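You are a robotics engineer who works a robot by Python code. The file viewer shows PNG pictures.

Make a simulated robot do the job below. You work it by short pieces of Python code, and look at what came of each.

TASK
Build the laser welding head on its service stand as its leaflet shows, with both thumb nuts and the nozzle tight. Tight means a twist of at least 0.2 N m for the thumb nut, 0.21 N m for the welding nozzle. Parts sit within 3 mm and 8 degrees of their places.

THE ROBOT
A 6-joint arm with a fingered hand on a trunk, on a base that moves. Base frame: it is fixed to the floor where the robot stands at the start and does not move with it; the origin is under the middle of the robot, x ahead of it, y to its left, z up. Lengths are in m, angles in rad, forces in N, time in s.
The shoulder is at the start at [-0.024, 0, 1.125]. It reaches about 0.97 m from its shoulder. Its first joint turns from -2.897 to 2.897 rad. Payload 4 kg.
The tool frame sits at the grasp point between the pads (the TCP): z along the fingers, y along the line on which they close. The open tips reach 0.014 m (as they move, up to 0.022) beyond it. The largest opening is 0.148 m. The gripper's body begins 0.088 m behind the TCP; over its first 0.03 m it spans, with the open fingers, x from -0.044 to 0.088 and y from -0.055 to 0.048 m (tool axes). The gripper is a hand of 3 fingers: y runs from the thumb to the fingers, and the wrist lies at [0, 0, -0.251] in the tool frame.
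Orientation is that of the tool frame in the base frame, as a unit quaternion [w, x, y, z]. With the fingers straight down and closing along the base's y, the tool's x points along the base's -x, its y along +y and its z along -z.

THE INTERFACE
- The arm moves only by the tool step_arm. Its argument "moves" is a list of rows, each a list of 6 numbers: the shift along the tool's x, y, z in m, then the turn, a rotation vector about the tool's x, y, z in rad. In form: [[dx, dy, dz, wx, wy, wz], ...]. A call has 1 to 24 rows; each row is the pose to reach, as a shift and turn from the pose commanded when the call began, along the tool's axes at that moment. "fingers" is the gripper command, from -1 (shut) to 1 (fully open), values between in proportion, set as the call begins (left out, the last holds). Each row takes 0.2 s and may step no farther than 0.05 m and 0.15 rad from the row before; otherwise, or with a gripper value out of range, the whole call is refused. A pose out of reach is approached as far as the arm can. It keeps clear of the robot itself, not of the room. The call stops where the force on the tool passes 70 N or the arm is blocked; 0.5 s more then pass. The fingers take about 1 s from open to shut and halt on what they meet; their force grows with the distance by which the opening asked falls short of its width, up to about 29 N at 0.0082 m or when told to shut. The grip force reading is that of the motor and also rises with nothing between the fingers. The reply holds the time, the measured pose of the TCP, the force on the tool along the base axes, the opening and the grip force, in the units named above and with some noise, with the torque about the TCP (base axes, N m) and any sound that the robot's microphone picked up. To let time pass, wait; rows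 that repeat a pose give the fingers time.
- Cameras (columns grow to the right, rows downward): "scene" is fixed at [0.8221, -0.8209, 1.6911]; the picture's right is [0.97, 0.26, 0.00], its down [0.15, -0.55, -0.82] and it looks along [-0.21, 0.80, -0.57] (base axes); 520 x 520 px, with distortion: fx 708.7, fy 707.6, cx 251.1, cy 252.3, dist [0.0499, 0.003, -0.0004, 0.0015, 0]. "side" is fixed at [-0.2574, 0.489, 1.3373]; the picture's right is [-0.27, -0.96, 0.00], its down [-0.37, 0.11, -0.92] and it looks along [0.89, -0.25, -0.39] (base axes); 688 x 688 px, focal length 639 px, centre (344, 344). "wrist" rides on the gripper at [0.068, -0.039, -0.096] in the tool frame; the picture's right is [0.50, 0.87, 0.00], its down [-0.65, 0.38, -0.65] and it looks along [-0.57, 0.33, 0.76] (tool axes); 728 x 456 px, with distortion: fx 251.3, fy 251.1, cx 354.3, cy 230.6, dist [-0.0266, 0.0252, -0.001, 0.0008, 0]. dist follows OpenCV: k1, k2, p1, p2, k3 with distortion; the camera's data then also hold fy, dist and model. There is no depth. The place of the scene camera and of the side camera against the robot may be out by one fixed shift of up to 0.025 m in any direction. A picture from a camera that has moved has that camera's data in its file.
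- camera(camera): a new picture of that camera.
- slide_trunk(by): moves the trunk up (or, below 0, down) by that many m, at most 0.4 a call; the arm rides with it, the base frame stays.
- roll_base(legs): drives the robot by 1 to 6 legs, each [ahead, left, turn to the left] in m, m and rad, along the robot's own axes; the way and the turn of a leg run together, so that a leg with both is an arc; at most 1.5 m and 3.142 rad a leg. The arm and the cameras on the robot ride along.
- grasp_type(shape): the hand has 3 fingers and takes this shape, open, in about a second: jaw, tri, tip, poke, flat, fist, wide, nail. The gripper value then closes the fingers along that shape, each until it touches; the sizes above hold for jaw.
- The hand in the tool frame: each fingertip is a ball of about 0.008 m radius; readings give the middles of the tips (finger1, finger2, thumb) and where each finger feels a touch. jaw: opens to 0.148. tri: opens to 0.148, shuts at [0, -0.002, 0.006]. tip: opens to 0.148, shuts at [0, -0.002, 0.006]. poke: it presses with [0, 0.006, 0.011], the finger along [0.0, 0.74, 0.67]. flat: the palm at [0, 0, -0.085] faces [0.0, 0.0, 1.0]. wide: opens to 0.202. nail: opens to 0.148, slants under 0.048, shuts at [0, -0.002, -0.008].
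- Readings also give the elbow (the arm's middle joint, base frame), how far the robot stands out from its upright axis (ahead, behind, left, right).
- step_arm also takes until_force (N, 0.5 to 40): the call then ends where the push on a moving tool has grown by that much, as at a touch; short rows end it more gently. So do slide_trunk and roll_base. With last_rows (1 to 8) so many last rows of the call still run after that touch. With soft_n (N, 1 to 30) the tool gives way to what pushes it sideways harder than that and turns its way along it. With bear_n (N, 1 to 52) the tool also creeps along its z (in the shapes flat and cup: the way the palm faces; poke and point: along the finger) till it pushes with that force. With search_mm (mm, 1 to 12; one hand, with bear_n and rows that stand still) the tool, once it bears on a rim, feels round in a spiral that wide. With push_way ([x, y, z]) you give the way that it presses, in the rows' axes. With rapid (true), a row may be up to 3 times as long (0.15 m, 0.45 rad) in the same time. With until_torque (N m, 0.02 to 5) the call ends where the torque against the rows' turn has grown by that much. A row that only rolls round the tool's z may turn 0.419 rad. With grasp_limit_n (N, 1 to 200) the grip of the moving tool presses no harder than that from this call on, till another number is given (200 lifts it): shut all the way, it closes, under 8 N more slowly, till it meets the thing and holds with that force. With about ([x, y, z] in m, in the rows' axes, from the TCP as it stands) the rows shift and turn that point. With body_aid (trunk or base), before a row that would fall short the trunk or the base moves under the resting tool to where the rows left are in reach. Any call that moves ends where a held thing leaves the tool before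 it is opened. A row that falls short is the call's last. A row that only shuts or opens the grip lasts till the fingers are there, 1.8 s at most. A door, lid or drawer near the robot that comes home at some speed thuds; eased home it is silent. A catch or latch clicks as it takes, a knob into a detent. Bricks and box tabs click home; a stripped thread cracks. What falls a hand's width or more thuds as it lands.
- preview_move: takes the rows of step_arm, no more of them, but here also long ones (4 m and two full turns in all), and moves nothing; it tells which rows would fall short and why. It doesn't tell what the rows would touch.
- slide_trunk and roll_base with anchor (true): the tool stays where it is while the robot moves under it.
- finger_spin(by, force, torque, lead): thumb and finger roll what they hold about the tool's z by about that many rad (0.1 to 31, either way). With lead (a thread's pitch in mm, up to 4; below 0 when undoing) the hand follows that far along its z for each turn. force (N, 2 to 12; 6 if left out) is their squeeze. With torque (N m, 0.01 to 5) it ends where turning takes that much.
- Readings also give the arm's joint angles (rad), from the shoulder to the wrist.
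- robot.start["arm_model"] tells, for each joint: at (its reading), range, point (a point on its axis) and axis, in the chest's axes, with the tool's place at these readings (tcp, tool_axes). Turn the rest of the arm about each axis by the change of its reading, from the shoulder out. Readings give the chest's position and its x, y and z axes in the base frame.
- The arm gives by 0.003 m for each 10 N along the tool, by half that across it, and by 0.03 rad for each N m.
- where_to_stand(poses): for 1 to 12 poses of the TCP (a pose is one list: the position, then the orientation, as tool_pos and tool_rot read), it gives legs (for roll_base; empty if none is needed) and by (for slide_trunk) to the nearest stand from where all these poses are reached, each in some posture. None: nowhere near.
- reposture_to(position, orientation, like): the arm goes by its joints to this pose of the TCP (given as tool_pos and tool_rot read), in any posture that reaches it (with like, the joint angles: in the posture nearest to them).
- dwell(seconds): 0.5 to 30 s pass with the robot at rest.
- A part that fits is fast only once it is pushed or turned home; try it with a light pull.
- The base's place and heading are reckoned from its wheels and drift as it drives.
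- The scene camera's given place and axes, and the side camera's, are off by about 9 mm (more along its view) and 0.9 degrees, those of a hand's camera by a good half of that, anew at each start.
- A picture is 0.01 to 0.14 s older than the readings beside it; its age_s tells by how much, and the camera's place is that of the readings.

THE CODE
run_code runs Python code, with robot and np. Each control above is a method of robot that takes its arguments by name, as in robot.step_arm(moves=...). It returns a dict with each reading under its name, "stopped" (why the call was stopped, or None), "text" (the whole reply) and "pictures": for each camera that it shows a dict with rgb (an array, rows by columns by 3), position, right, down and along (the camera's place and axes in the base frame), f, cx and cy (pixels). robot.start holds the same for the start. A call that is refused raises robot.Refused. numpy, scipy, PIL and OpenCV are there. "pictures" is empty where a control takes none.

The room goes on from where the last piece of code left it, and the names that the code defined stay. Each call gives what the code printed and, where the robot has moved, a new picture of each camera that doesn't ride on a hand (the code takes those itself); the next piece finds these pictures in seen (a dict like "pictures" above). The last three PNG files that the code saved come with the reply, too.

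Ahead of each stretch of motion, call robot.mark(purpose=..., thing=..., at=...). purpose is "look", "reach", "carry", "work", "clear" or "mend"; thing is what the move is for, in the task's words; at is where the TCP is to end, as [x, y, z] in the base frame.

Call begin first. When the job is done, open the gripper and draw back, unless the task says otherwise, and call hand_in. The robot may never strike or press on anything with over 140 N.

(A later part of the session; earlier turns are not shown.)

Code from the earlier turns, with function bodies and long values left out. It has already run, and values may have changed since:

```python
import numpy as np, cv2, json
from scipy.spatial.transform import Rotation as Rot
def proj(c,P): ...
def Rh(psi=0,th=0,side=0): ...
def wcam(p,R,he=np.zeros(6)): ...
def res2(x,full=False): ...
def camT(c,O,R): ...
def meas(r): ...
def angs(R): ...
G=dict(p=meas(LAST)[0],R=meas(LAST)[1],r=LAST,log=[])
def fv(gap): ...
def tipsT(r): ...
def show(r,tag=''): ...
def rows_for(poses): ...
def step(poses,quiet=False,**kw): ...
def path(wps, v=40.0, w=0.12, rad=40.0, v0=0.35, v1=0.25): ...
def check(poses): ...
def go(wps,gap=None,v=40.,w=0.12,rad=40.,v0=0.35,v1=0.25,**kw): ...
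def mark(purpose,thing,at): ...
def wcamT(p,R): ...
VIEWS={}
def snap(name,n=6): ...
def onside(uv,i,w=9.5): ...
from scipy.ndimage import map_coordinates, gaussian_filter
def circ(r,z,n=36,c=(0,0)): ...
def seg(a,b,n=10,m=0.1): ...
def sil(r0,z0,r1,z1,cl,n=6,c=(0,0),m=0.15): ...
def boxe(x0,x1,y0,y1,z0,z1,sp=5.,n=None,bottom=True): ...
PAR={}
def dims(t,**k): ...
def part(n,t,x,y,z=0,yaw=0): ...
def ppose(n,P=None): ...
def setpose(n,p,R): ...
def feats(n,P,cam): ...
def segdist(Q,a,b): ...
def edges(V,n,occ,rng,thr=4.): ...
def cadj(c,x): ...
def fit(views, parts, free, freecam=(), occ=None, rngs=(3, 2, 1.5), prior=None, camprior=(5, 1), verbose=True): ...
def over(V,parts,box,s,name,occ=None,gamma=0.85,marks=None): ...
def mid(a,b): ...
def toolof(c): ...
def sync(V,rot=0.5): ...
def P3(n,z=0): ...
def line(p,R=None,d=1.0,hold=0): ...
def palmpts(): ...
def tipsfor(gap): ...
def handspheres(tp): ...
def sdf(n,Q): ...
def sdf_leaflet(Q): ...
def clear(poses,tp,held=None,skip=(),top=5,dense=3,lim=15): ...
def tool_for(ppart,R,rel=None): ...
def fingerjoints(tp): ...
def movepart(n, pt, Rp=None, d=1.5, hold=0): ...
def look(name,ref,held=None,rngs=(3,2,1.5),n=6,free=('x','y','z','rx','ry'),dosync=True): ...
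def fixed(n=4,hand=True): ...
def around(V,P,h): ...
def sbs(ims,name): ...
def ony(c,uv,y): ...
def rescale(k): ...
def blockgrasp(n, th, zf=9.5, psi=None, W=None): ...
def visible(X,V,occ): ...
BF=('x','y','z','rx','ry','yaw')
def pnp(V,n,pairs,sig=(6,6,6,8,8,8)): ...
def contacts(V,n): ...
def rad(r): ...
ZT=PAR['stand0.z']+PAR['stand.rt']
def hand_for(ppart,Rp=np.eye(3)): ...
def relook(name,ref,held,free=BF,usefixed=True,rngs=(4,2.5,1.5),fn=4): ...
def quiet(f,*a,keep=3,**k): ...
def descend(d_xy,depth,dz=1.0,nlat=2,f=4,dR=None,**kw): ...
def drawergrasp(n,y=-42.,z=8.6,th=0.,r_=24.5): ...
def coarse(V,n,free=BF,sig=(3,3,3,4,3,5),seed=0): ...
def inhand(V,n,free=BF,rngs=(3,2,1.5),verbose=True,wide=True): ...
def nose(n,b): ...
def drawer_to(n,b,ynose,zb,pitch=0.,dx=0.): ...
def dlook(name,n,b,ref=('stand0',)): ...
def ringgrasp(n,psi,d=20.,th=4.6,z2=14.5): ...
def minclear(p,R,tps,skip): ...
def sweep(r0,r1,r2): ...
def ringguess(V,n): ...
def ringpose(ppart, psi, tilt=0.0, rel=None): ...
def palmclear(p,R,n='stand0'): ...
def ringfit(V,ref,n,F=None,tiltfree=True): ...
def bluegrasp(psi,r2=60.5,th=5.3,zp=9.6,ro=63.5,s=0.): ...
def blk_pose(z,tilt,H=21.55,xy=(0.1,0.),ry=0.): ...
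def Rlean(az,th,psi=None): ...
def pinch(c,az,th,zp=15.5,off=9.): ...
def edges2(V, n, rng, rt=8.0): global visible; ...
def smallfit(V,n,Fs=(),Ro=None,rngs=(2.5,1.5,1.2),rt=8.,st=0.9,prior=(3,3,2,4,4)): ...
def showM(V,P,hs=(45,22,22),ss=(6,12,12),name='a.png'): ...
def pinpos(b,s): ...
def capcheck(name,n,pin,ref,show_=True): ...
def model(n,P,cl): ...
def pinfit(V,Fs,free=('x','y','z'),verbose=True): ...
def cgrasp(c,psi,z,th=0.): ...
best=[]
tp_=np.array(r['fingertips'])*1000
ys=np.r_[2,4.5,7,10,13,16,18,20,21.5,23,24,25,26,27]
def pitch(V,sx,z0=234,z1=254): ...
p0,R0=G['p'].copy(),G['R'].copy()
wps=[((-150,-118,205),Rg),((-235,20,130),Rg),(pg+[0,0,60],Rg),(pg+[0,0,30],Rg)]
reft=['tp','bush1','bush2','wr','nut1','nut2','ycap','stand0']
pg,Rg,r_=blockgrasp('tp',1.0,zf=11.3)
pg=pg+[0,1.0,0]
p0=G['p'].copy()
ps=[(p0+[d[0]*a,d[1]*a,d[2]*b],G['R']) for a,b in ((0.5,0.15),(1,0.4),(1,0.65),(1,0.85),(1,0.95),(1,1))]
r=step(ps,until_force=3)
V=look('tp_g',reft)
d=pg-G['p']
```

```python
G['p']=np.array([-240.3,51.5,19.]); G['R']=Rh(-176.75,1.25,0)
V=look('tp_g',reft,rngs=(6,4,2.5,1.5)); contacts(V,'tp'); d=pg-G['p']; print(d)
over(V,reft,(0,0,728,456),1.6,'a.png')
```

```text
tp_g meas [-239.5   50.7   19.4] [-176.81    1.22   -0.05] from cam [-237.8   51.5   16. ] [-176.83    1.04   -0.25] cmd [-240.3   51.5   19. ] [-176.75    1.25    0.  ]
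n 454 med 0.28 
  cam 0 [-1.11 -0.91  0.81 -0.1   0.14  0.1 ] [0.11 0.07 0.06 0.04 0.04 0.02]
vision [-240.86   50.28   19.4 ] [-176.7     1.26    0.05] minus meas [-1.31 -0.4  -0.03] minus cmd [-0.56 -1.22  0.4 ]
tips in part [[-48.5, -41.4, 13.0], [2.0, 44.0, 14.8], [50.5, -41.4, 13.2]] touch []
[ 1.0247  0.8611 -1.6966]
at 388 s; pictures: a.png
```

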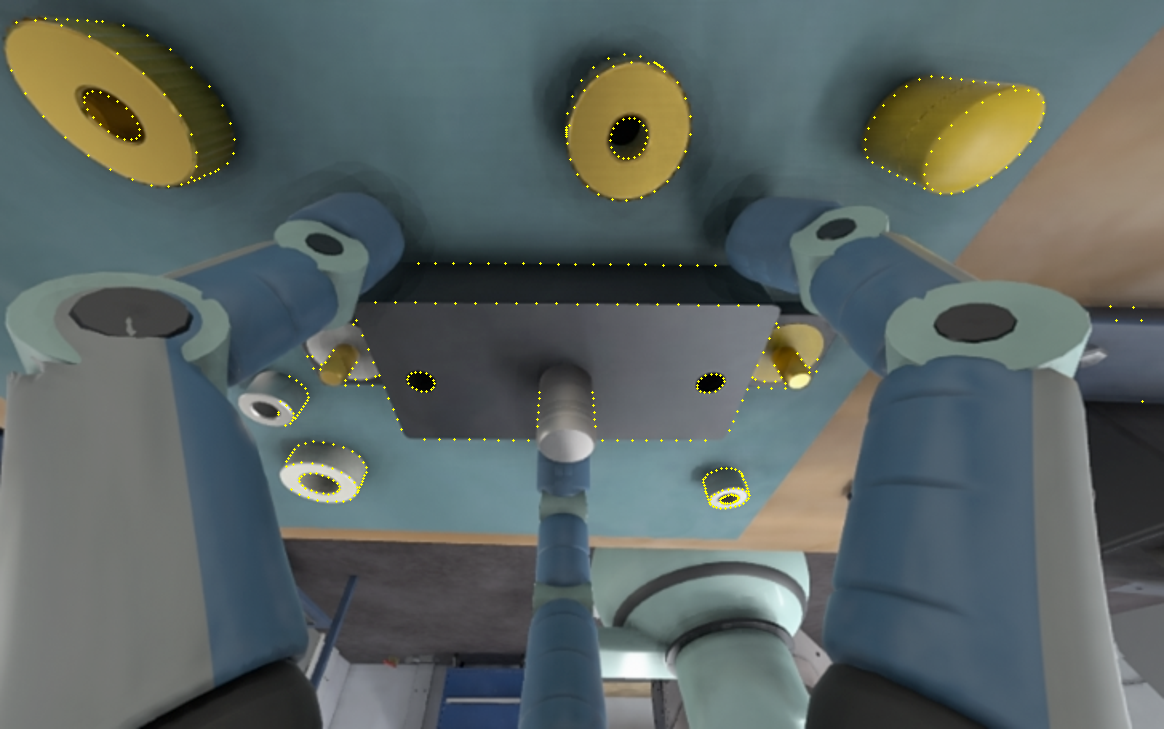

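```python
p0=G['p'].copy()
r=step([(p0+[0.6,0.6,-1.5],G['R'])]*4,fingers=-1,grasp_limit_n=7); print(rad(r))
r=step([(G['p'],G['R'])]*8,fingers=-1,grasp_limit_n=12); print(rad(r))
pp,Rp=ppose('tp'); pp=pp+[0,-3.5,0]; p,R=G['p'],G['R']; G['rel']=(R.T@(pp-p),R.T@Rp)
V=snap('tp_c'); V['cam']=wcamT(G['p'],G['R']); inhand(V,'tp'); contacts(V,'tp')
if all(t is not None for t in r['touch']) and r['finger_force']>10:
    mark('carry','top plate',hand_for((0,0,207.5))[0])
    p0=G['p'].copy()
    r=step([(p0+[0,0,z],G['R']) for z in (1.5,5,10,14,14,14)]); print(rad(r))
    V=snap('tp_l'); V['cam']=wcamT(G['p'],G['R']); inhand(V,'tp'); contacts(V,'tp')
over(V,['tp'],(200,100,520,330),3.5,'a.png')
```

```text
t 389.0 p [-238.1   50.9   17.1] ang [-176.81    1.22   -0.05] cmd [-240.3   50.9   17.9] F [-0.8  0.1 -0.2] M [-0.01  0.01  0.01] gap 75.5 ff 0.0 stop None {'mean force': [-0.11, -0.39, -0.22], 'touch': [[0.0313, 0.0258, 0.0062], [-0.0358, 0.0194, 0.0056], None], "joints allow a turn about the tool's z of": [0.349, -5.585]}
[[45.2, 0.2, 6.3], [48.8, 0.6, 5.8], [45.1, -0.3, 5.3]]
 t 391.1 p [-239.6   52.2   16.6] ang [-176.7     1.29   -0.14] cmd [-240.3   50.9   17.9] F [0.6 1.6 0. ] M [-0.06 -0.06  0.08] gap 60.1 ff 12.3 stop None {'mean force': [0.89, 1.11, 0.0], 'touch': [[0.0229, 0.0173, 0.0051], [-0.0404, 0.0206, 0.0066], [-0.0039, -0.0274, 0.0044]], "joints allow a turn about the tool's z of": [0.349, -5.585]}
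[[30.8, -1.0, 5.5], [49.7, 0.7, 6.1], [30.9, 0.0, 4.0]]
tp_c meas [-239.6   52.2   16.6] [-176.7     1.29   -0.14] from cam [-237.4   51.2   15.9] [-176.68    1.24   -0.29] cmd [-240.3   50.9   17.9] [-176.75    1.21   -0.03]
score 0.85 n 108 med 0.09 tp.x=-239.15(0.07) tp.y=33.05(0.15) tp.z=0.12(0.13) tp.rx=0.04(0.17) tp.ry=-0.05(0.15) tp.yaw=-176.22(0.15)
in hand (right,fwd,along) [-0.08 17.48 18.15] lean fwd 1.25 side 0.02 yaw 0.53
tips in part [[-26.4, -33.8, 11.9], [1.0, 32.0, 12.8], [26.5, -33.5, 13.4]] touch [[-26.6, -28.7, 12.4], [2.7, 27.5, 12.2], [25.5, -28.3, 13.2]]
 t 392.4 p [-238.3   50.6   30.5] ang [-176.81    1.04   -0.2 ] cmd [-240.3   50.9   31.9] F [-0.3 -0.6 -4. ] M [0.07 0.   0.02] gap 58.7 ff 12.0 stop None {'mean force': [-0.25, -1.01, -3.65], 'touch': [[0.0206, 0.0143, 0.0038], [-0.0396, 0.0211, 0.006], [-0.0041, -0.0289, 0.0056]], "joints allow a turn about the tool's z of": [0.349, -5.585]}
[[28.6, -2.2, 4.0], [49.7, 0.7, 6.1], [30.1, 0.2, 4.9]]
tp_l meas [-238.3   50.6   30.5] [-176.81    1.04   -0.2 ] from cam [-237.6   50.7   30.6] [-176.89    0.98   -0.13] cmd [-240.3   50.9   31.9] [-176.75    1.21   -0.03]
score 0.83 n 103 med 0.14 tp.x=-239.27(0.08) tp.y=32.94(0.17) tp.z=13.70(0.15) tp.rx=0.47(0.19) tp.ry=-0.20(0.18) tp.yaw=-175.28(0.18)
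in hand (right,fwd,along) [ 0.04 17.57 18.58] lean fwd 1.67 side 0.20 yaw 1.47
tips in part [[-24.7, -33.6, 13.5], [1.4, 31.8, 13.4], [25.0, -33.8, 12.8]] touch [[-23.5, -28.1, 13.9], [2.1, 26.8, 13.4], [26.2, -29.5, 12.2]]
at 392 s; pictures: scene, side, a.png
```

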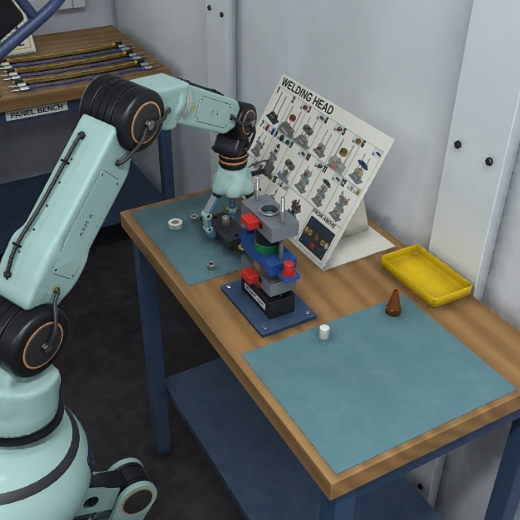

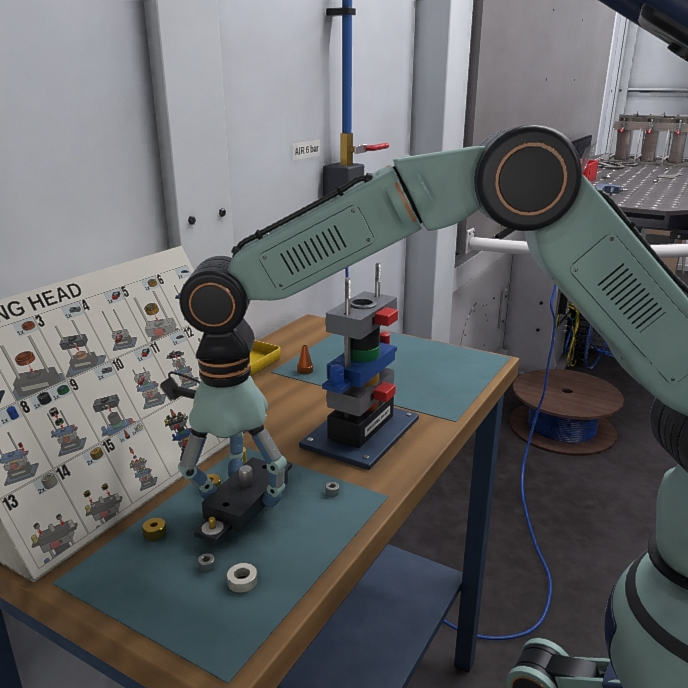

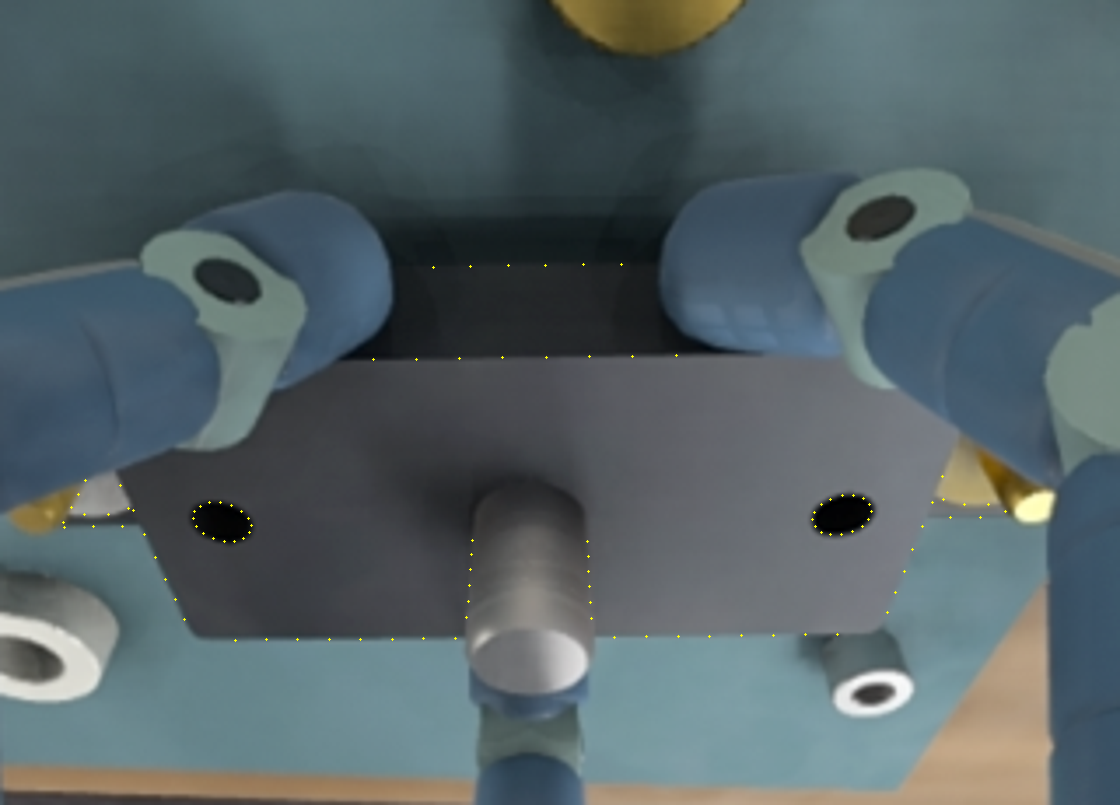

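```python
pT,RT_=hand_for((0,0,ZT+10)); print(pT.round(1),angs(RT_))
tp_=np.array(G['r']['fingertips'])*1000
wps=[((-240,42,85),Rh(-172,1.3)),((-228,5,200),Rh(-125,1.5)),((-175,-15,312),Rh(-65,1.6)),((-70,-18,320),Rh(-12,1.7)),(pT+[-4,0,22],RT_),(pT,RT_)]
ps=path(wps,v=38,w=0.125); print(check(ps)); c=clear(ps,tp_,held='tp',top=5,lim=45); print(c)
r=go(wps,v=38,w=0.125)
refT=['stand0','g1','dr2','bl','wcap','ycap','nut2','bush2','rcap','bcap','nut1','bush1','wr']
V=relook('tp_hover',refT,'tp')
print(ppose('tp')[0].round(2),[round(PAR['tp.'+a],2) for a in('yaw','rx','ry')])
contacts(V,'tp')
over(V,refT+['tp'],(0,0,728,456),1.6,'a.png')
sbs([over(F,['tp','stand0'],around(F,(0,0,260),60),5,None) for F in G['F']],'b.png')
```

```text
[ -0.6 -18.1 286.2] [-1.47  1.67  0.2 ]
{'n': 29, 'err': np.float64(0.0), 'margin': array([2.27, 1.4 , 1.11, 2.72, 0.3 , 0.43]), 'q6': np.float64(1.1), 'dq': np.float64(0.19), 'end': array([-0.08, -0.07,  1.42, -0.02,  1.55, -0.98])}
HELD-stand0 13.1@28; HELD-bush1 20.3@0; HELD-mat 26.1@0; t0-nut2 28.5@0; t2-mat 31.5@0
 t 399.2 p [  0.5 -19.  284. ] ang [-1.9   1.84  0.21] cmd [ -0.6 -18.1 286.2] F [-0.4  0.7 -3.5] M [-0.08  0.01 -0.03] gap 58.1 ff 11.9 stop None {'touch': [[0.0203, 0.0141, 0.0027], [-0.0406, 0.0196, 0.0058], [-0.0047, -0.0268, 0.0051]], "joints allow a turn about the tool's z of": [3.84, -1.92]}
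tp_hover meas [  0.5 -19.  284. ] [-1.9   1.84  0.21] from cam [ -1.6 -19.5 284.3] [-1.83  1.9   0.09] cmd [ -0.6 -18.1 286.2] [-1.47  1.67  0.2 ]
n 704 med 0.23 
  cam 0 [-0.88 -1.69  1.16  0.09 -0.44  0.09] [0.14 0.17 0.18 0.03 0.03 0.02]
score 0.9 n 103 med 0.25 tp.x=1.18(0.07) tp.y=-1.35(0.18) tp.z=268.44(0.14) tp.rx=0.14(0.21) tp.ry=0.05(0.14) tp.yaw=-1.25(0.16)
in hand (right,fwd,along) [ 1.31 18.19 18.89] lean fwd 1.77 side 0.65 yaw 0.37
n 1029 med 0.21 tp.x=1.24(0.10) tp.y=-1.28(0.13) tp.z=268.17(0.10) tp.rx=0.18(0.18) tp.ry=-0.03(0.08) tp.yaw=-1.31(0.11)
  cam 0 [ 0.09 -0.   -0.19  0.01  0.02  0.  ] [0.12 0.14 0.11 0.03 0.02 0.02]
vision [ -0.81 -20.09 286.52] [-1.63  1.91  0.58] minus meas [-1.35 -1.07  2.49] minus cmd [-0.23 -2.    0.29]
[  1.24  -1.28 268.17] [np.float64(-1.31), np.float64(0.18), np.float64(-0.03)]
tips in part [[-23.3, -34.9, 14.4], [1.0, 31.7, 14.1], [24.3, -34.0, 13.3]] touch [[-24.0, -29.1, 15.2], [2.0, 26.3, 14.0], [23.9, -28.1, 13.3]]
at 399 s; pictures: scene, side, a.png, b.png
```

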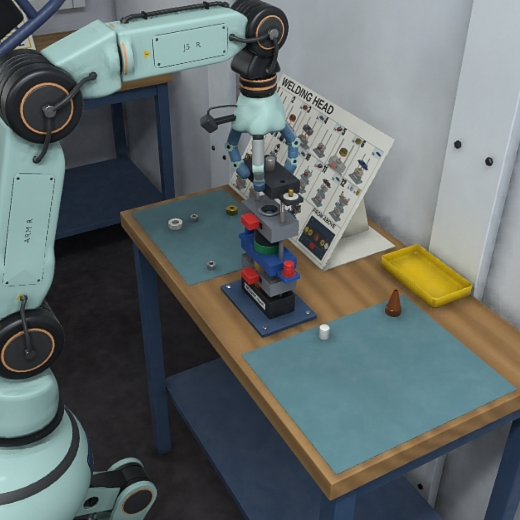

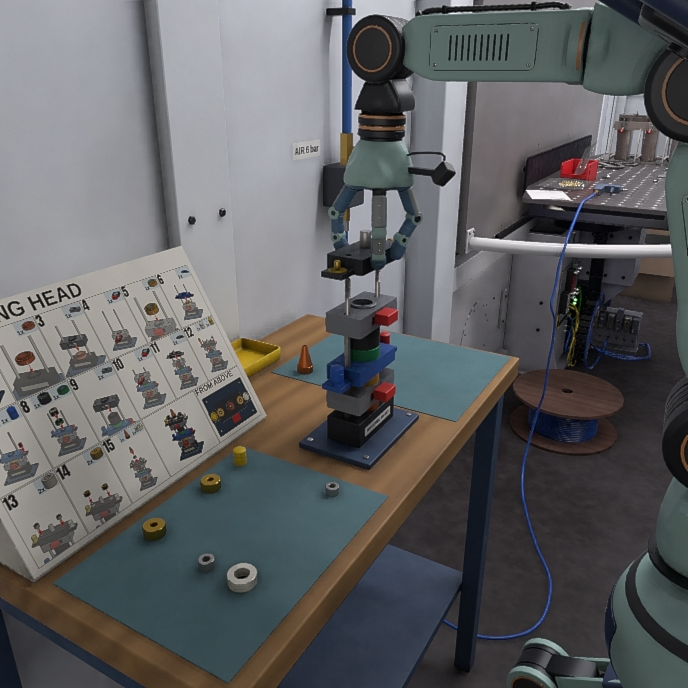

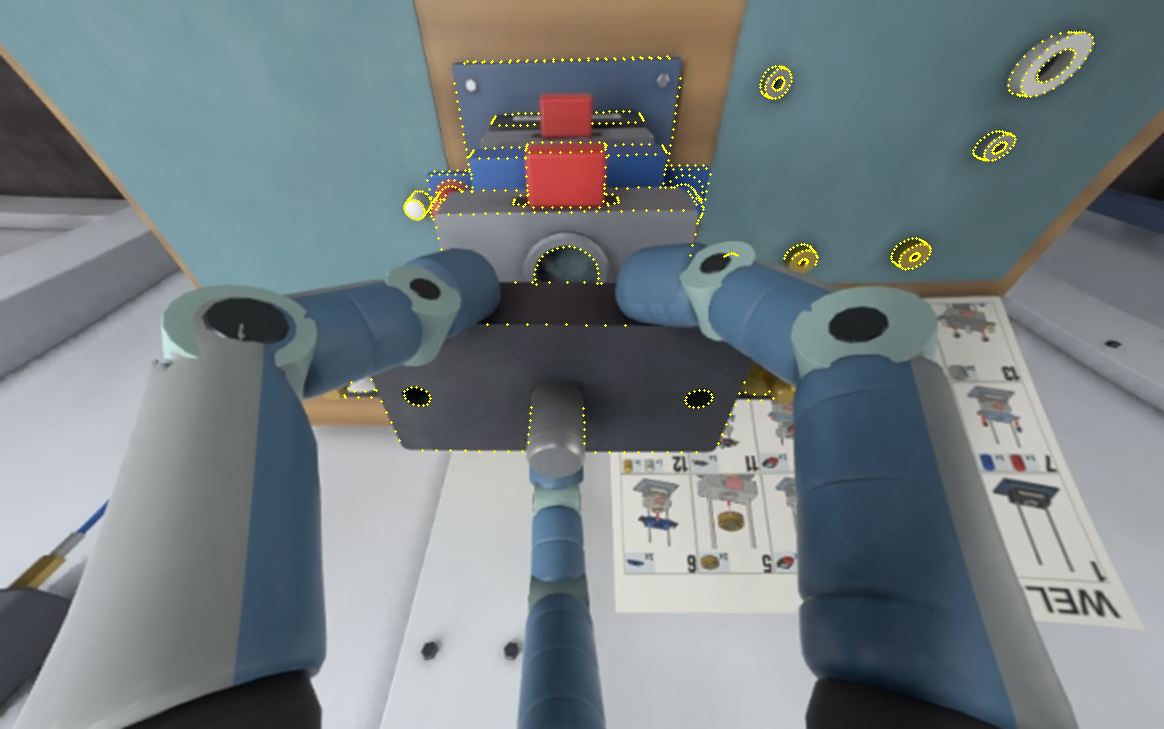

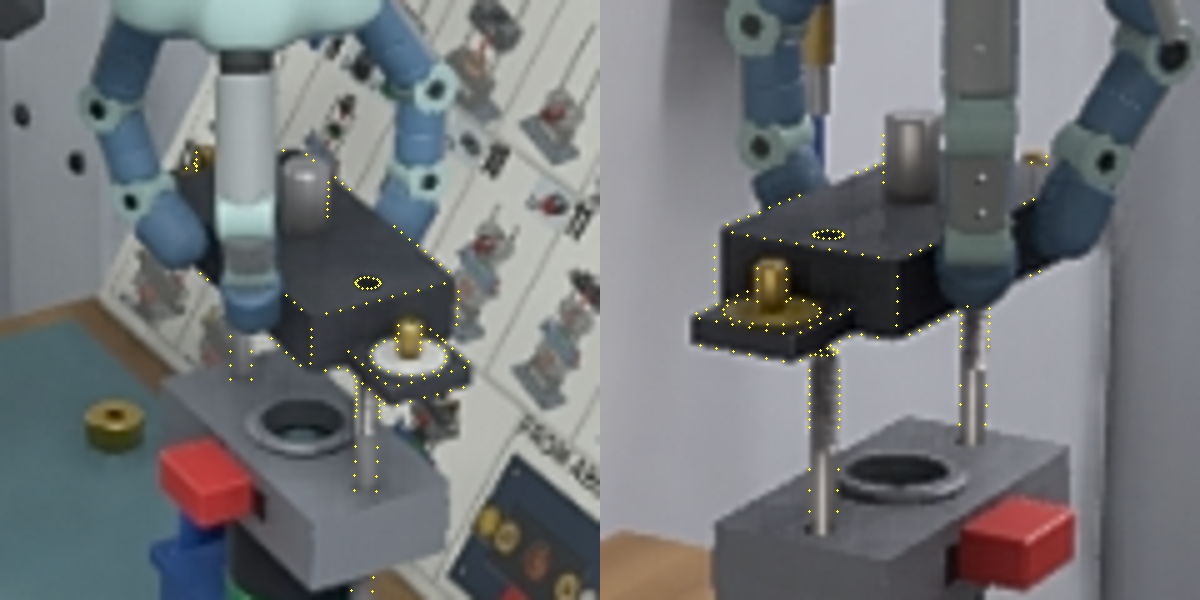

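```python
import inspect
print(G['p'],angs(G['R']) if callable(angs) else None)
print({k:np.round(v,1).tolist() for k,v in PAR.items()})
```

```text
[ -0.8077 -20.0944 286.5158] [-1.68  1.86  0.37]
{'ring.Ro': 26.0, 'ring.Rs': 17.1, 'ring.hs': 4.2, 'ring.Ri': 14.6, 'blk.L': 112.1, 'blk.W': 56.2, 'blk.hx': 44.0, 'blk.hr': 4.0, 'grey.H': 27.6, 'grey.sw': 45.9, 'grey.s0': 8.9, 'grey.s1': 20.6, 'blue.H': 21.6, 'top.H': 21.5, 'top.sr': 7.9, 'top.sh': 22.7, 'ear.L': 86.7, 'ear.W': 31.6, 'ear.H': 7.3, 'ear.px': 72.0, 'ear.pr': 3.8, 'ear.ph': 21.8, 'ear.dr': 12.6, 'stand.L': 110.9, 'stand.W': 55.0, 'stand.H': 47.1, 'stand.rr': 3.8, 'stand.tr': 4.0, 'stand.rt': 259.1, 'stand.pL': 169.9, 'stand.pW': 120.3, 'stand.pH': 8.0, 'drawer.W': 45.3, 'drawer.y0': -28.5, 'drawer.y1': 22.5, 'drawer.H': 10.3, 'drawer.hw': 31.6, 'drawer.hl': 21.3, 'drawer.hh': 14.3, 'drawer.wr': 14.8, 'cap.Ro': 8.9, 'cap.h': 21.8, 'bush.Ro': 9.2, 'bush.Ri': 4.0, 'bush.h': 11.3, 'nut.Ro': 13.3, 'nut.Ri': 3.9, 'nut.h': 13.1, 'wring.Ro': 16.1, 'wring.Ri': 8.3, 'wring.h': 11.4, 'nozzle.Ro': 14.6, 'nozzle.h': 12.1, 'nozzle.R1': 13.8, 'nozzle.R2': 3.1, 'nozzle.H': 53.5, 'stand0.x': 0.0, 'stand0.y': 0.0, 'stand0.z': -0.9, 'stand0.yaw': 0.0, 'stand0.rx': 0.0, 'stand0.ry': 0.0, 'cu.x': 0.5, 'cu.y': -0.3, 'cu.z': 48.4, 'cu.yaw': 0.3, 'cu.rx': -0.3, 'cu.ry': -0.2, 'cu.h': 13.4, 'gold.x': -0.3, 'gold.y': 1.2, 'gold.z': 90.4, 'gold.yaw': 75.1, 'gold.rx': 0.0, 'gold.ry': 0.0, 'gold.h': 17.3, 'green.x': -0.1, 'green.y': 1.5, 'green.z': 129.7, 'green.yaw': 0.0, 'green.rx': 0.0, 'green.ry': 0.0, 'green.h': 16.5, 'black.x': -1.2, 'black.y': 0.8, 'black.z': 147.9, 'black.yaw': 0.0, 'black.rx': 0.0, 'black.ry': 0.0, 'black.h': 31.5, 'g1.x': -0.8, 'g1.y': 0.8, 'g1.z': 179.7, 'g1.yaw': 0.1, 'g1.rx': -0.1, 'g1.ry': 0.0, 'g2.x': -0.3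, 'g2.y': 0.8, 'g2.z': 62.0, 'g2.yaw': 0.1, 'g2.rx': 0.3, 'g2.ry': -0.1, 'bl.x': -0.9, 'bl.y': -0.1, 'bl.z': 108.0, 'bl.yaw': 0.2, 'bl.rx': -0.1, 'bl.ry': -0.1, 'tp.x': 1.2, 'tp.y': -1.3, 'tp.z': 268.2, 'tp.yaw': -1.3, 'tp.rx': 0.2, 'tp.ry': -0.0, 'dr1.x': 0.4, 'dr1.y': 0.6, 'dr1.z': 71.7, 'dr1.yaw': -0.6, 'dr1.rx': 0.0, 'dr1.ry': 0.0, 'dr2.x': -0.8, 'dr2.y': 0.5, 'dr2.z': 189.8, 'dr2.yaw': -0.6, 'dr2.rx': 0.0, 'dr2.ry': 0.0, 'bcap.x': -71.9, 'bcap.y': 0.8, 'bcap.z': 116.5, 'bcap.yaw': 0.0, 'bcap.rx': 0.0, 'bcap.ry': 0.0, 'rcap.x': 72.2, 'rcap.y': -0.4, 'rcap.z': 116.4, 'rcap.yaw': 0.0, 'rcap.rx': 0.0, 'rcap.ry': 0.0, 'wcap.x': 136.1, 'wcap.y': 40.6, 'wcap.z': 0.0, 'wcap.yaw': 0.0, 'wcap.rx': 0.0, 'wcap.ry': 0.0, 'ycap.x': -162.8, 'ycap.y': 106.3, 'ycap.z': 0.0, 'ycap.yaw': 0.0, 'ycap.rx': 0.0, 'ycap.ry': 0.0, 'bush1.x': -346.7, 'bush1.y': 6.1, 'bush1.z': 0.0, 'bush1.yaw': 0.0, 'bush1.rx': 0.0, 'bush1.ry': 0.0, 'bush2.x': -157.3, 'bush2.y': -43.4, 'bush2.z': 0.0, 'bush2.yaw': 0.0, 'bush2.rx': 0.0, 'bush2.ry': 0.0, 'nut1.x': -335.1, 'nut1.y': 97.9, 'nut1.z': 0.0, 'nut1.yaw': 0.0, 'nut1.rx': 0.0, 'nut1.ry': 0.0, 'nut2.x': -230.0, 'nut2.y': 102.1, 'nut2.z': 0.0, 'nut2.yaw': 0.0, 'nut2.rx': 0.0, 'nut2.ry': 0.0, 'wr.x': -344.2, 'wr.y': -42.4, 'wr.z': 0.0, 'wr.yaw': 0.0, 'wr.rx': 0.0, 'wr.ry': 0.0, 'noz.x': 139.9, 'noz.y': 196.0, 'noz.z': 0.0, 'noz.yaw': 0.0, 'noz.rx': 0.0, 'noz.ry': 0.0, 'green.Ri': 14.8, 'gold.Ri': 14.6, 'black.Ri': 14.5, 'cu.Ri': 14.7, 'cu0.x': 253.5, 'cu0.y': -68.5, 'cu0.z': 0.0, 'cu0.yaw': 0.0, 'cu0.rx': 0.0, 'cu0.ry': 0.0, 'pin.dr': 12.6, 'pin.pr': 4.0, 'pin.x': 73.4, 'pin.y': 1.1, 'pin.z': 115.1, 'pin.rx': 0.0, 'pin.ry': 0.0, 'pin.yaw': 0.0}
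at 399 s; pictures: none, as the robot has not moved
```

```python
print('rods',PAR['stand.rt']+PAR['stand0.z'],ZT)
mark('carry','black top plate',[-1,-18,226])
ps=movepart('tp',[0.1,-0.1,262.5],np.eye(3),d=1.5,hold=1)
r=step(ps,until_force=4)
V=relook('tp_h2',refT,'tp')
print(P3('tp').round(2),[round(PAR['tp.'+k],2) for k in('yaw','rx','ry')])
over(V,['tp','stand0'],(120,0,620,456),2,'a.png')
```

```text
rods 258.17171908779227 258.17171908779227
 t 400.4 p [  0.1 -16.5 278.6] ang [-0.17  1.83  0.24] cmd [ -1.5 -18.9 280.9] F [ 0.6  0.3 -3.8] M [-0.06  0.01 -0.03] gap 58.7 ff 11.8 stop None {'touch': [[0.0202, 0.0139, 0.0026], [-0.0415, 0.0211, 0.0057], [-0.0041, -0.027, 0.0043]], "joints allow a turn about the tool's z of": [4.014, -1.92]}
tp_h2 meas [  0.1 -16.5 278.6] [-0.17  1.83  0.24] from cam [  0.8 -17.8 277.7] [-0.3   1.95  0.28] cmd [ -1.5 -18.9 280.9] [-0.37  1.68  0.35]
n 679 med 0.23 
  cam 0 [-0.13  0.    1.36  0.14 -0.19  0.21] [0.15 0.17 0.18 0.03 0.03 0.02]
score 0.9 n 103 med 0.19 tp.x=0.59(0.07) tp.y=1.26(0.16) tp.z=263.32(0.13) tp.rx=-0.20(0.20) tp.ry=-0.18(0.13) tp.yaw=-0.38(0.15)
in hand (right,fwd,along) [ 1.25 18.6  18.69] lean fwd 2.16 side 0.29 yaw -0.32
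n 997 med 0.2 tp.x=0.68(0.10) tp.y=1.42(0.12) tp.z=262.97(0.10) tp.rx=-0.21(0.18) tp.ry=-0.25(0.08) tp.yaw=-0.42(0.10)
  cam 0 [ 0.17  0.16 -0.27 -0.02  0.03  0.01] [0.12 0.14 0.11 0.03 0.02 0.02]
vision [ -0.73 -17.83 281.07] [-0.06  1.94  0.44] minus meas [-0.81 -1.35  2.44] minus cmd [0.79 1.06 0.17]
[  0.68   1.42 262.97] [np.float64(-0.42), np.float64(-0.21), np.float64(-0.25)]
at 400 s; pictures: scene, side, a.png
```

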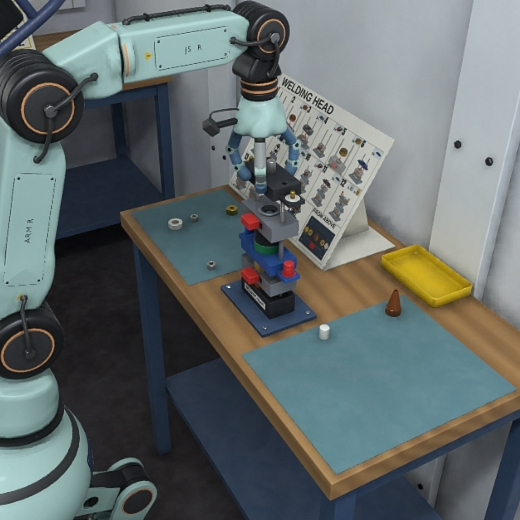

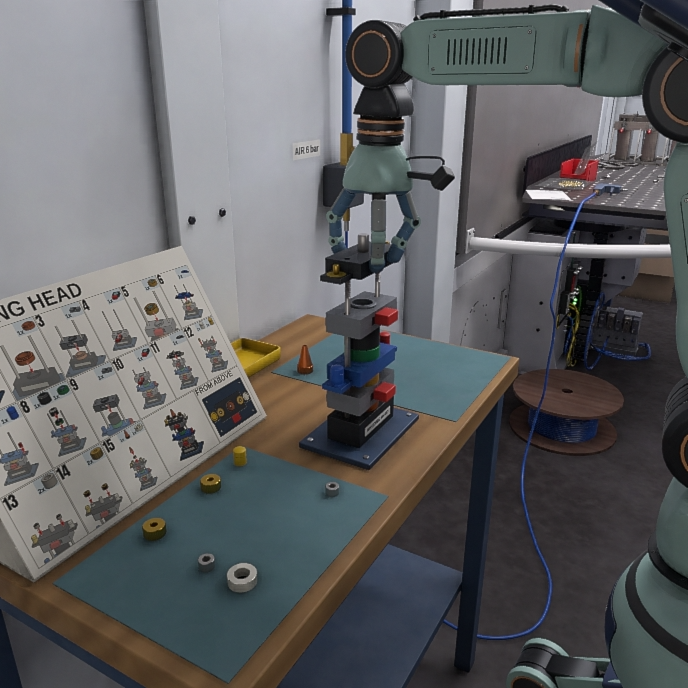

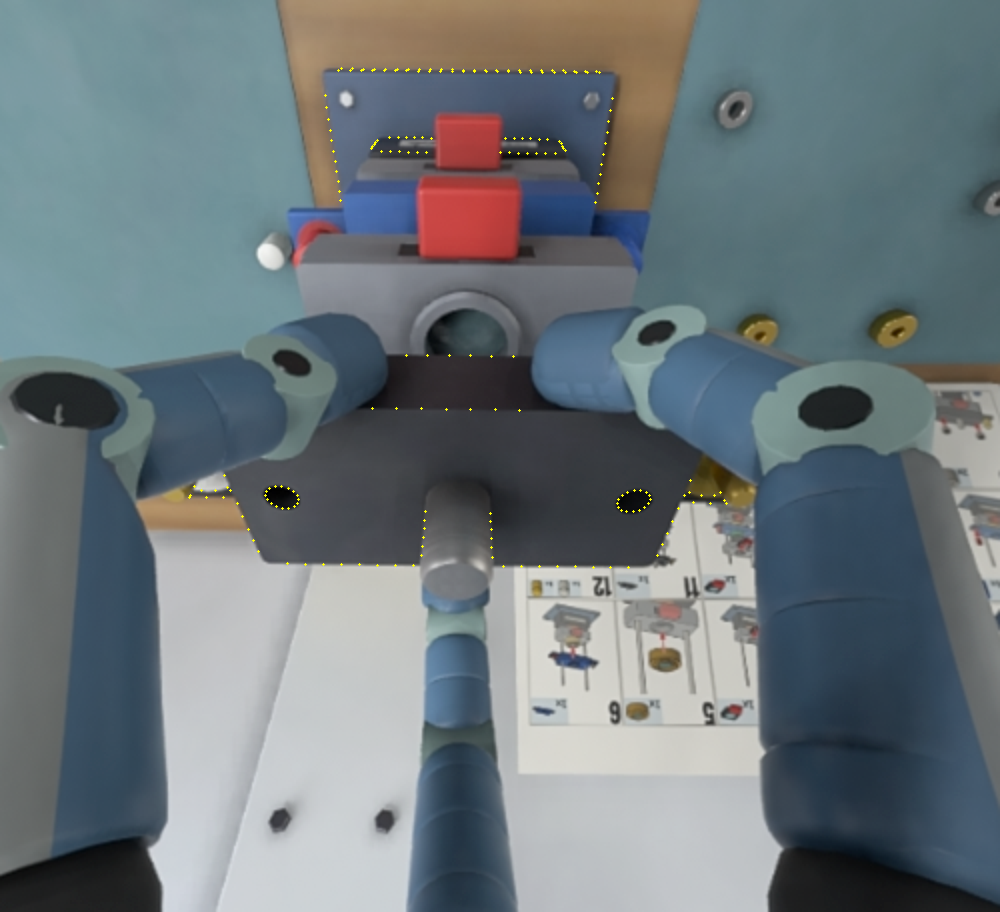

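```python
pp,Rp=ppose('tp')
ps=movepart('tp',[-0.2,0.5,260.5],np.eye(3),d=1.3)
p1,R1=ps[-1]
ps+=[(p1+[0,0,-k],R1) for k in range(1,11)]
r=step(ps,until_force=3.5)
V=relook('tp_t1',refT,'tp')
print(P3('tp').round(2),[round(PAR['tp.'+k],2) for k in('yaw','rx','ry')])
```

```text
t 403.3 p [ -0.3 -18.5 266.2] ang [ 0.29  1.88 -0.01] cmd [ -1.4 -18.8 268.5] F [ 0.5  0.1 -2.8] M [-0.06  0.02  0.02] gap 59.0 ff 11.7 stop None {'touch': [[0.0192, 0.0147, 0.0029], [-0.0413, 0.0202, 0.0061], [-0.0038, -0.0274, 0.0041]], "joints allow a turn about the tool's z of": [4.014, -1.92]}
tp_t1 meas [ -0.3 -18.5 266.2] [ 0.29  1.88 -0.01] from cam [ -3.1 -17.9 266.9] [ 0.2   1.96 -0.08] cmd [ -1.4 -18.8 268.5] [0.24 2.09 0.12]
n 656 med 0.24 
  cam 0 [-0.83 -0.67  0.68  0.12 -0.01  0.19] [0.14 0.17 0.18 0.03 0.03 0.02]
score 0.89 n 101 med 0.23 tp.x=-1.13(0.07) tp.y=-0.02(0.17) tp.z=250.29(0.14) tp.rx=-0.08(0.23) tp.ry=0.27(0.14) tp.yaw=0.59(0.16)
in hand (right,fwd,along) [ 1.57 18.33 18.96] lean fwd 2.18 side 0.29 yaw 0.15
n 973 med 0.2 tp.x=-1.11(0.10) tp.y=0.04(0.12) tp.z=250.07(0.10) tp.rx=-0.07(0.19) tp.ry=0.20(0.08) tp.yaw=0.59(0.10)
  cam 0 [ 0.07  0.07 -0.17 -0.    0.02  0.  ] [0.12 0.14 0.11 0.03 0.02 0.02]
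vision [ -2.53 -18.99 268.39] [0.43 2.09 0.  ] minus meas [-2.22 -0.52  2.17] minus cmd [-1.14 -0.16 -0.14]
[ -1.11   0.04 250.07] [np.float64(0.59), np.float64(-0.07), np.float64(0.2)]
at 403 s; pictures: scene, side
```

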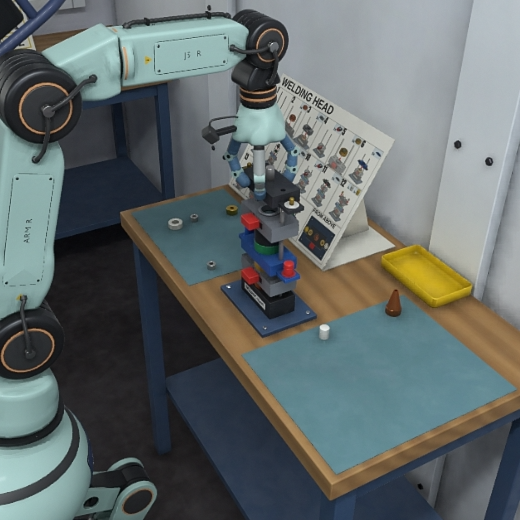

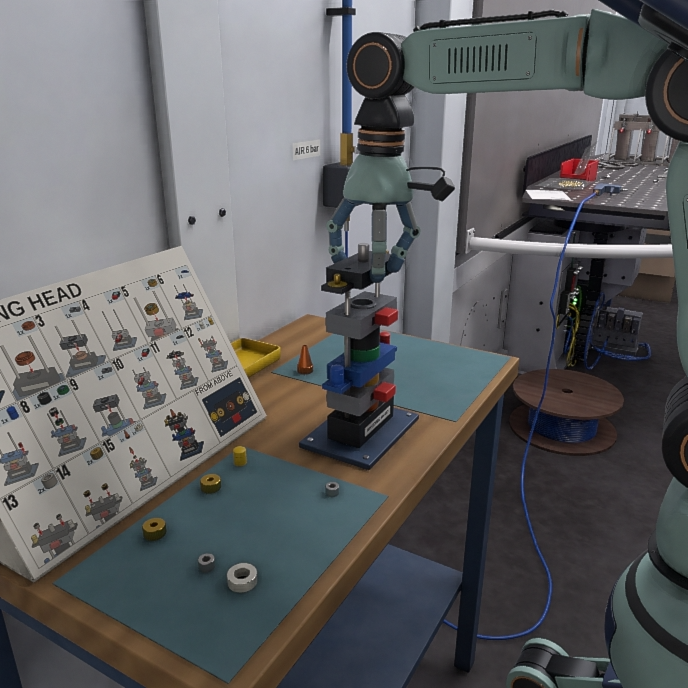

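```python
p0=G['p'].copy(); R=Rot.from_euler('z',-0.3,degrees=True).as_matrix()@G['R']
zs=[3,8,13,18,23,28,32,35,37]
ps=[(p0+np.array([0.5,0.5,0])*min(1,(k+1)/4)+[0,0,-z],R) for k,z in enumerate(zs)]
r=step(ps,until_force=4.5)
if not r['stopped']:
    r=descend([0,0],9,dz=1.0,nlat=1,f=8)
V=relook('tp_seat',refT,'tp')
print(P3('tp').round(2),[round(PAR['tp.'+k],2) for k in('yaw','rx','ry')])
over(V,['tp','g1'],(120,0,620,456),2,'a.png')
```

```text
t 405.4 p [ -1.  -17.7 228.1] ang [-0.28  1.86 -0.18] cmd [ -2.  -18.5 231.4] F [-0.3  0.6 -3.4] M [-0.07 -0.    0.  ] gap 58.3 ff 12.1 stop None {'touch': [[0.0185, 0.0143, 0.0042], [-0.0427, 0.0208, 0.006], [-0.004, -0.0261, 0.0039]], "joints allow a turn about the tool's z of": [4.014, -1.92]}
 t 408.1 p [ -0.5 -17.9 225. ] ang [ 0.06  1.79 -0.08] cmd [ -0.5 -17.9 225. ] F [ 0.8  0.6 -0.5] M [-0.1   0.01 -0.1 ] gap 54.5 ff 11.6 stop stopped in row 10: the force on the tool changed by as much as was asked; the commanded pose now lies on the row's line, as far along as the tool got {'touch': [[0.0194, 0.0113, 0.0114], [-0.0414, 0.021, 0.0056], [-0.0045, -0.0272, 0.0089]], "joints allow a turn about the tool's z of": [4.014, -1.92], 'stopped in row 10': "the force on the tool changed by as much as was asked; the commanded pose now lies on the row's line, as far along as the tool got"}
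tp_seat meas [ -0.5 -17.9 225. ] [ 0.06  1.79 -0.08] from cam [ -1.6 -16.6 224.9] [ 0.03  1.82 -0.19] cmd [ -0.5 -17.9 225. ] [ 0.06  1.79 -0.08]
n 583 med 0.27 
  cam 0 [-0.63 -1.75  1.19  0.12 -0.08  0.18] [0.09 0.13 0.11 0.03 0.02 0.02]
score 0.84 n 77 med 0.18 tp.x=0.00(0.09) tp.y=-0.58(0.23) tp.z=207.93(0.19) tp.rx=-0.07(0.23) tp.ry=-0.10(0.17) tp.yaw=0.38(0.21)
in hand (right,fwd,along) [ 1.51 18.   19.03] lean fwd 1.99 side -0.14 yaw 0.15
n 872 med 0.23 tp.x=-0.14(0.11) tp.y=-0.51(0.14) tp.z=208.01(0.12) tp.rx=-0.09(0.19) tp.ry=-0.14(0.10) tp.yaw=0.42(0.12)
  cam 0 [-0.19  0.03  0.18 -0.02 -0.03 -0.01] [0.09 0.13 0.1  0.03 0.02 0.02]
vision [ -1.54 -19.21 226.48] [ 0.22  1.9  -0.01] minus meas [-1.08 -1.31  1.46] minus cmd [-1.08 -1.31  1.46]
[ -0.14  -0.51 208.01] [np.float64(0.42), np.float64(-0.09), np.float64(-0.14)]
at 408 s; pictures: scene, side, a.png
```

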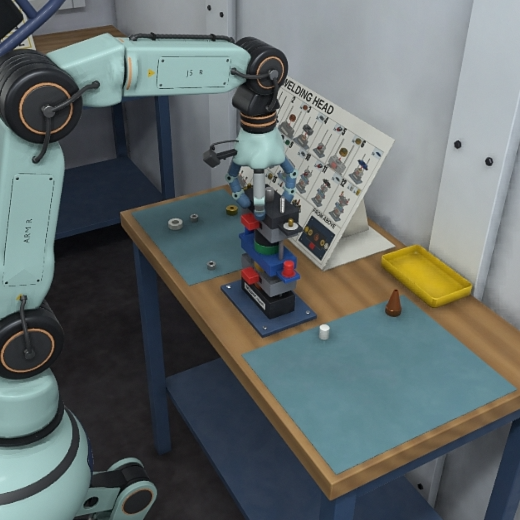

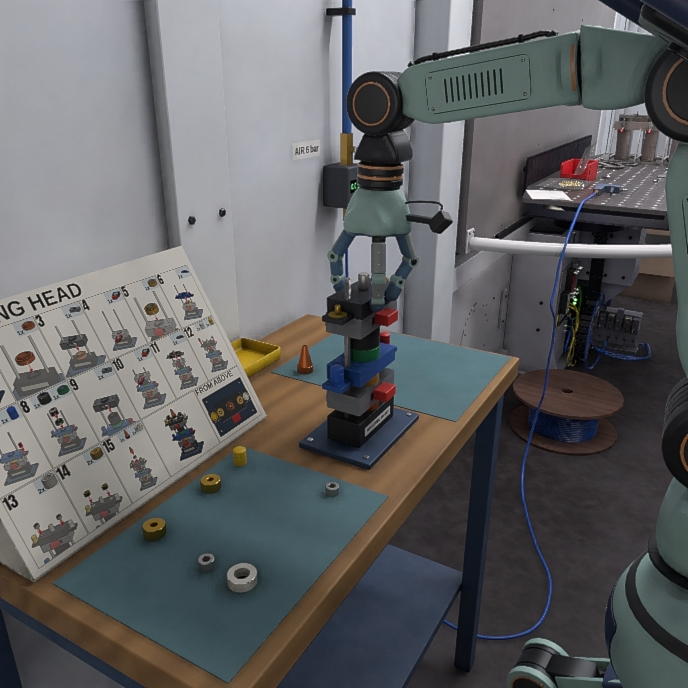

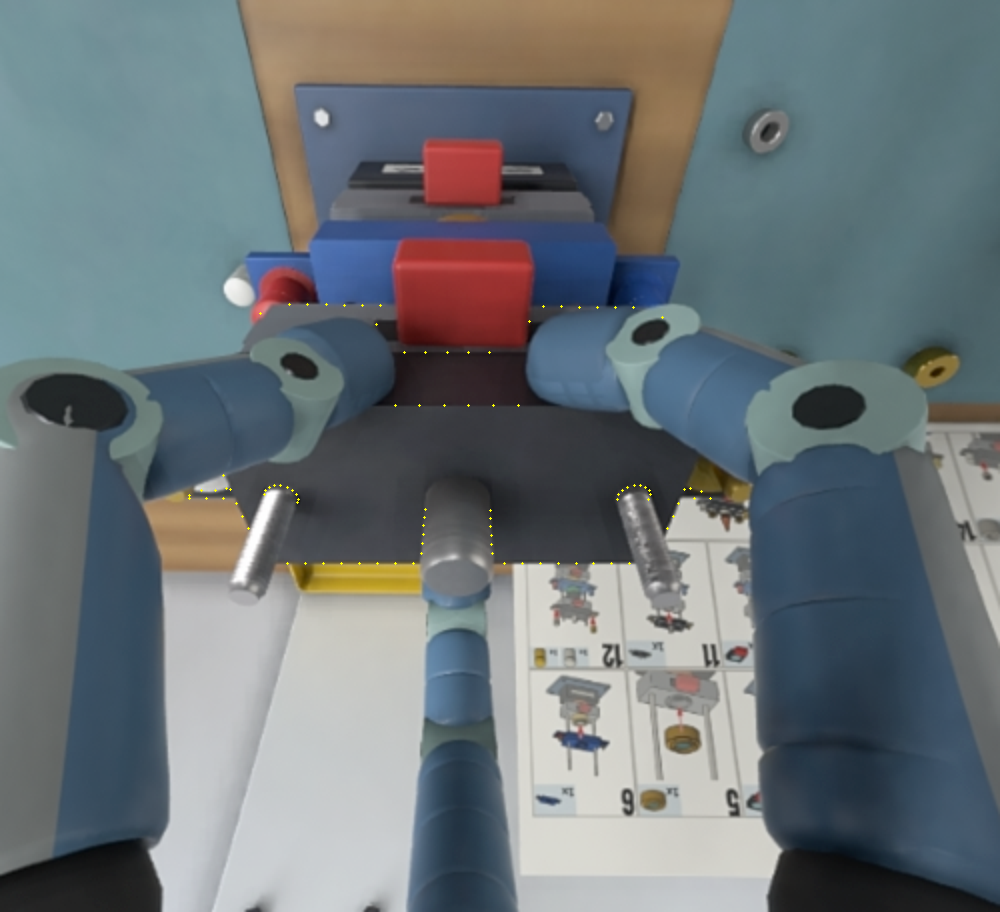

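```python
for k,V in VIEWS.items():
    if 'cap' in k or k.startswith('rc') or k.startswith('bc'): print(k,V['p'].round(1),angs(V['R']),rad(V['r']))
print(list(VIEWS))
print(rad(G['r']))
```

```text
bcap_h [185.6  27.7  41.9] [ 5.04  6.09 10.41] [[24.0, 0.5, 6.2], [24.2, 0.5, 6.1], [23.9, 0.3, 6.5]]
bcap_g [185.6  31.5  21. ] [ 4.91  6.1  10.39] [[24.0, 0.5, 6.2], [24.2, 0.5, 6.1], [23.9, 0.3, 6.5]]
bcap_c [184.2  29.5  19.3] [ 5.04  6.09 10.41] [[8.9, -0.4, 1.5], [19.1, -1.5, 5.0], [13.3, -0.5, 5.5]]
bcap_l [183.2  29.   48.2] [ 5.04  6.09 10.41] [[7.1, 0.3, 1.8], [18.8, -0.2, 4.9], [13.3, -0.5, 5.5]]
bcap_hov [-81.    0.4 157.2] [-30.12   8.17   7.81] [[8.2, -0.1, 3.1], [19.3, 0.1, 6.2], [14.0, -0.4, 6.0]]
bcap_h2 [-81.8  -3.5 150.6] [-30.12   8.13   7.91] [[9.1, -0.8, 3.6], [20.1, -0.5, 7.0], [14.0, -0.4, 6.0]]
bcap_d [-80.   -2.7 134.5] [-30.12   8.28   7.85] [[7.4, -0.6, 1.9], [19.1, -0.6, 5.1], [14.3, -0.9, 4.6]]
bcap_p [-81.4  -3.8 129.8] [-30.12   8.47   7.68] [[3.8, 0.1, 0.1], [19.0, 0.6, 5.2], [12.8, -0.1, 5.5]]
bcap_pull [-81.3  -3.8 137.7] [-30.01   8.21   7.71] [[7.1, -0.4, 2.5], [19.1, -1.2, 5.0], [13.8, 0.2, 5.2]]
rcap_h [262.  184.6  42.4] [-7.16  5.52  9.86] [[23.1, -1.4, 6.5], [23.2, -0.7, 6.3], [24.0, -0.2, 5.4]]
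rcap_g [262.4 186.8  19.6] [-7.16  5.52  9.86] [[23.1, -1.4, 6.5], [23.2, -0.7, 6.3], [24.0, -0.2, 5.4]]
rcap_l [263.2 184.7  64. ] [-7.16  5.58  9.76] [[8.7, -0.1, 2.5], [19.7, 1.7, 6.3], [14.9, 0.2, 5.1]]
rcap_hov [ 82.5   5.8 154.7] [154.97   7.89   9.45] [[9.3, 0.5, 1.7], [18.9, -0.7, 6.6], [14.0, -0.6, 5.1]]
rcap_h2 [ 82.9   4.8 150.2] [154.97   7.84   9.56] [[9.3, 0.5, 1.7], [18.9, -0.7, 6.6], [14.0, -0.6, 5.1]]
rcap_p [ 83.7   5.9 148.7] [154.97   7.84   9.56] [[7.9, 0.4, 2.7], [19.1, 0.7, 6.2], [14.0, -0.6, 5.1]]
rcap_p2 [ 79.4   2.5 146.7] [154.97   7.84   9.56] [[9.5, 0.5, 2.4], [19.1, 0.7, 6.2], [14.0, -0.6, 5.1]]
rcap_p3 [ 82.3   4.3 145.1] [154.97   7.83   9.3 ] [[8.3, -0.5, 0.8], [19.1, 0.7, 6.2], [14.0, -0.6, 5.1]]
rcap_p4 [ 82.5   3.3 130.6] [154.97   7.79   9.66] [[5.4, 0.7, 1.4], [18.7, -0.2, 5.0], [13.9, 0.1, 5.3]]
rcap_pull [ 80.7   3.  138.3] [154.97   7.74   9.51] [[8.1, -0.0, 2.5], [18.1, 0.3, 5.8], [13.5, -0.3, 5.9]]
['cu_h', 'cu_p', 'cu_q', 'cu_g', 'cu_l', 'cu_l2', 'cu_l3', 'cu_s', 'cu_t', 'cu_u', 'cu_v', 'cu_w', 'g2_h', 'g2_p', 'g2_g', 'g2_l', 'g2_m', 'g2_n', 'g2_o', 'g2_o2', 'g2_o3', 'g2_l2', 'g2_l3', 'g2_r', 'g2_s', 'g2_t', 'g2_u', 'g2_v', 'g2_w', 'd1_h', 'd1_p', 'd1_g', 'd1_l', 'd1_s', 'd1_t', 'd1_u', 'd1_v', 'd1_w', 'go_h', 'go_p', 'go_g', 'go_l', 'go_s', 'go_t', 'go_u', 'go_v', 'go_w', 'bl_h', 'bl_p', 'bl_g', 'bl_g2', 'bl_g3', 'bl_g4', 'bl_g5', 'bl_g6', 'bl_g7', 'bl_g8', 'bl_g9', 'bl_l', 'bl_hover', 'bl_thr', 'bl_mid', 'bl_low', 'bl_seat', 'bcap_h', 'bcap_g', 'bcap_c', 'bcap_l', 'bcap_hov', 'bcap_h2', 'bcap_d', 'bcap_p', 'bcap_pull', 'rcap_h', 'rcap_g', 'rcap_l', 'rcap_hov', 'rcap_h2', 'rcap_p', 'rcap_p2', 'rcap_p3', 'rcap_p4', 'rcap_pull', 'green_h', 'green_g', 'green_c', 'green_l', 'green_hov', 'green_s', 'mis1', 'green2_h', 'green2_g', 'green2_c',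 'green2_l', 'green3', 'green3g', 'green3_l', 'green_set', 'green4', 'green4c', 'green4l', 'black_h', 'black_g', 'black_c', 'black_hov', 'black_s', 'g1_h', 'g1_g', 'g1_c', 'g1_l', 'g1_hover', 'g1_h2', 'g1_thr', 'g1_seat', 'dr2_h', 'dr2_g', 'dr2_l', 'dr2_h1', 'dr2_h2', 'dr2_in', 'dr2_home', 'dr2_out', 'dr2_home2', 'tp_h', 'tp_g', 'tp_c', 'tp_l', 'tp_hover', 'tp_h2', 'tp_t1', 'tp_seat']
[[24.3, -2.9, 3.4], [48.6, 1.6, 6.4], [27.4, 0.0, 4.0]]
at 408 s; pictures: none, as the robot has not moved
```

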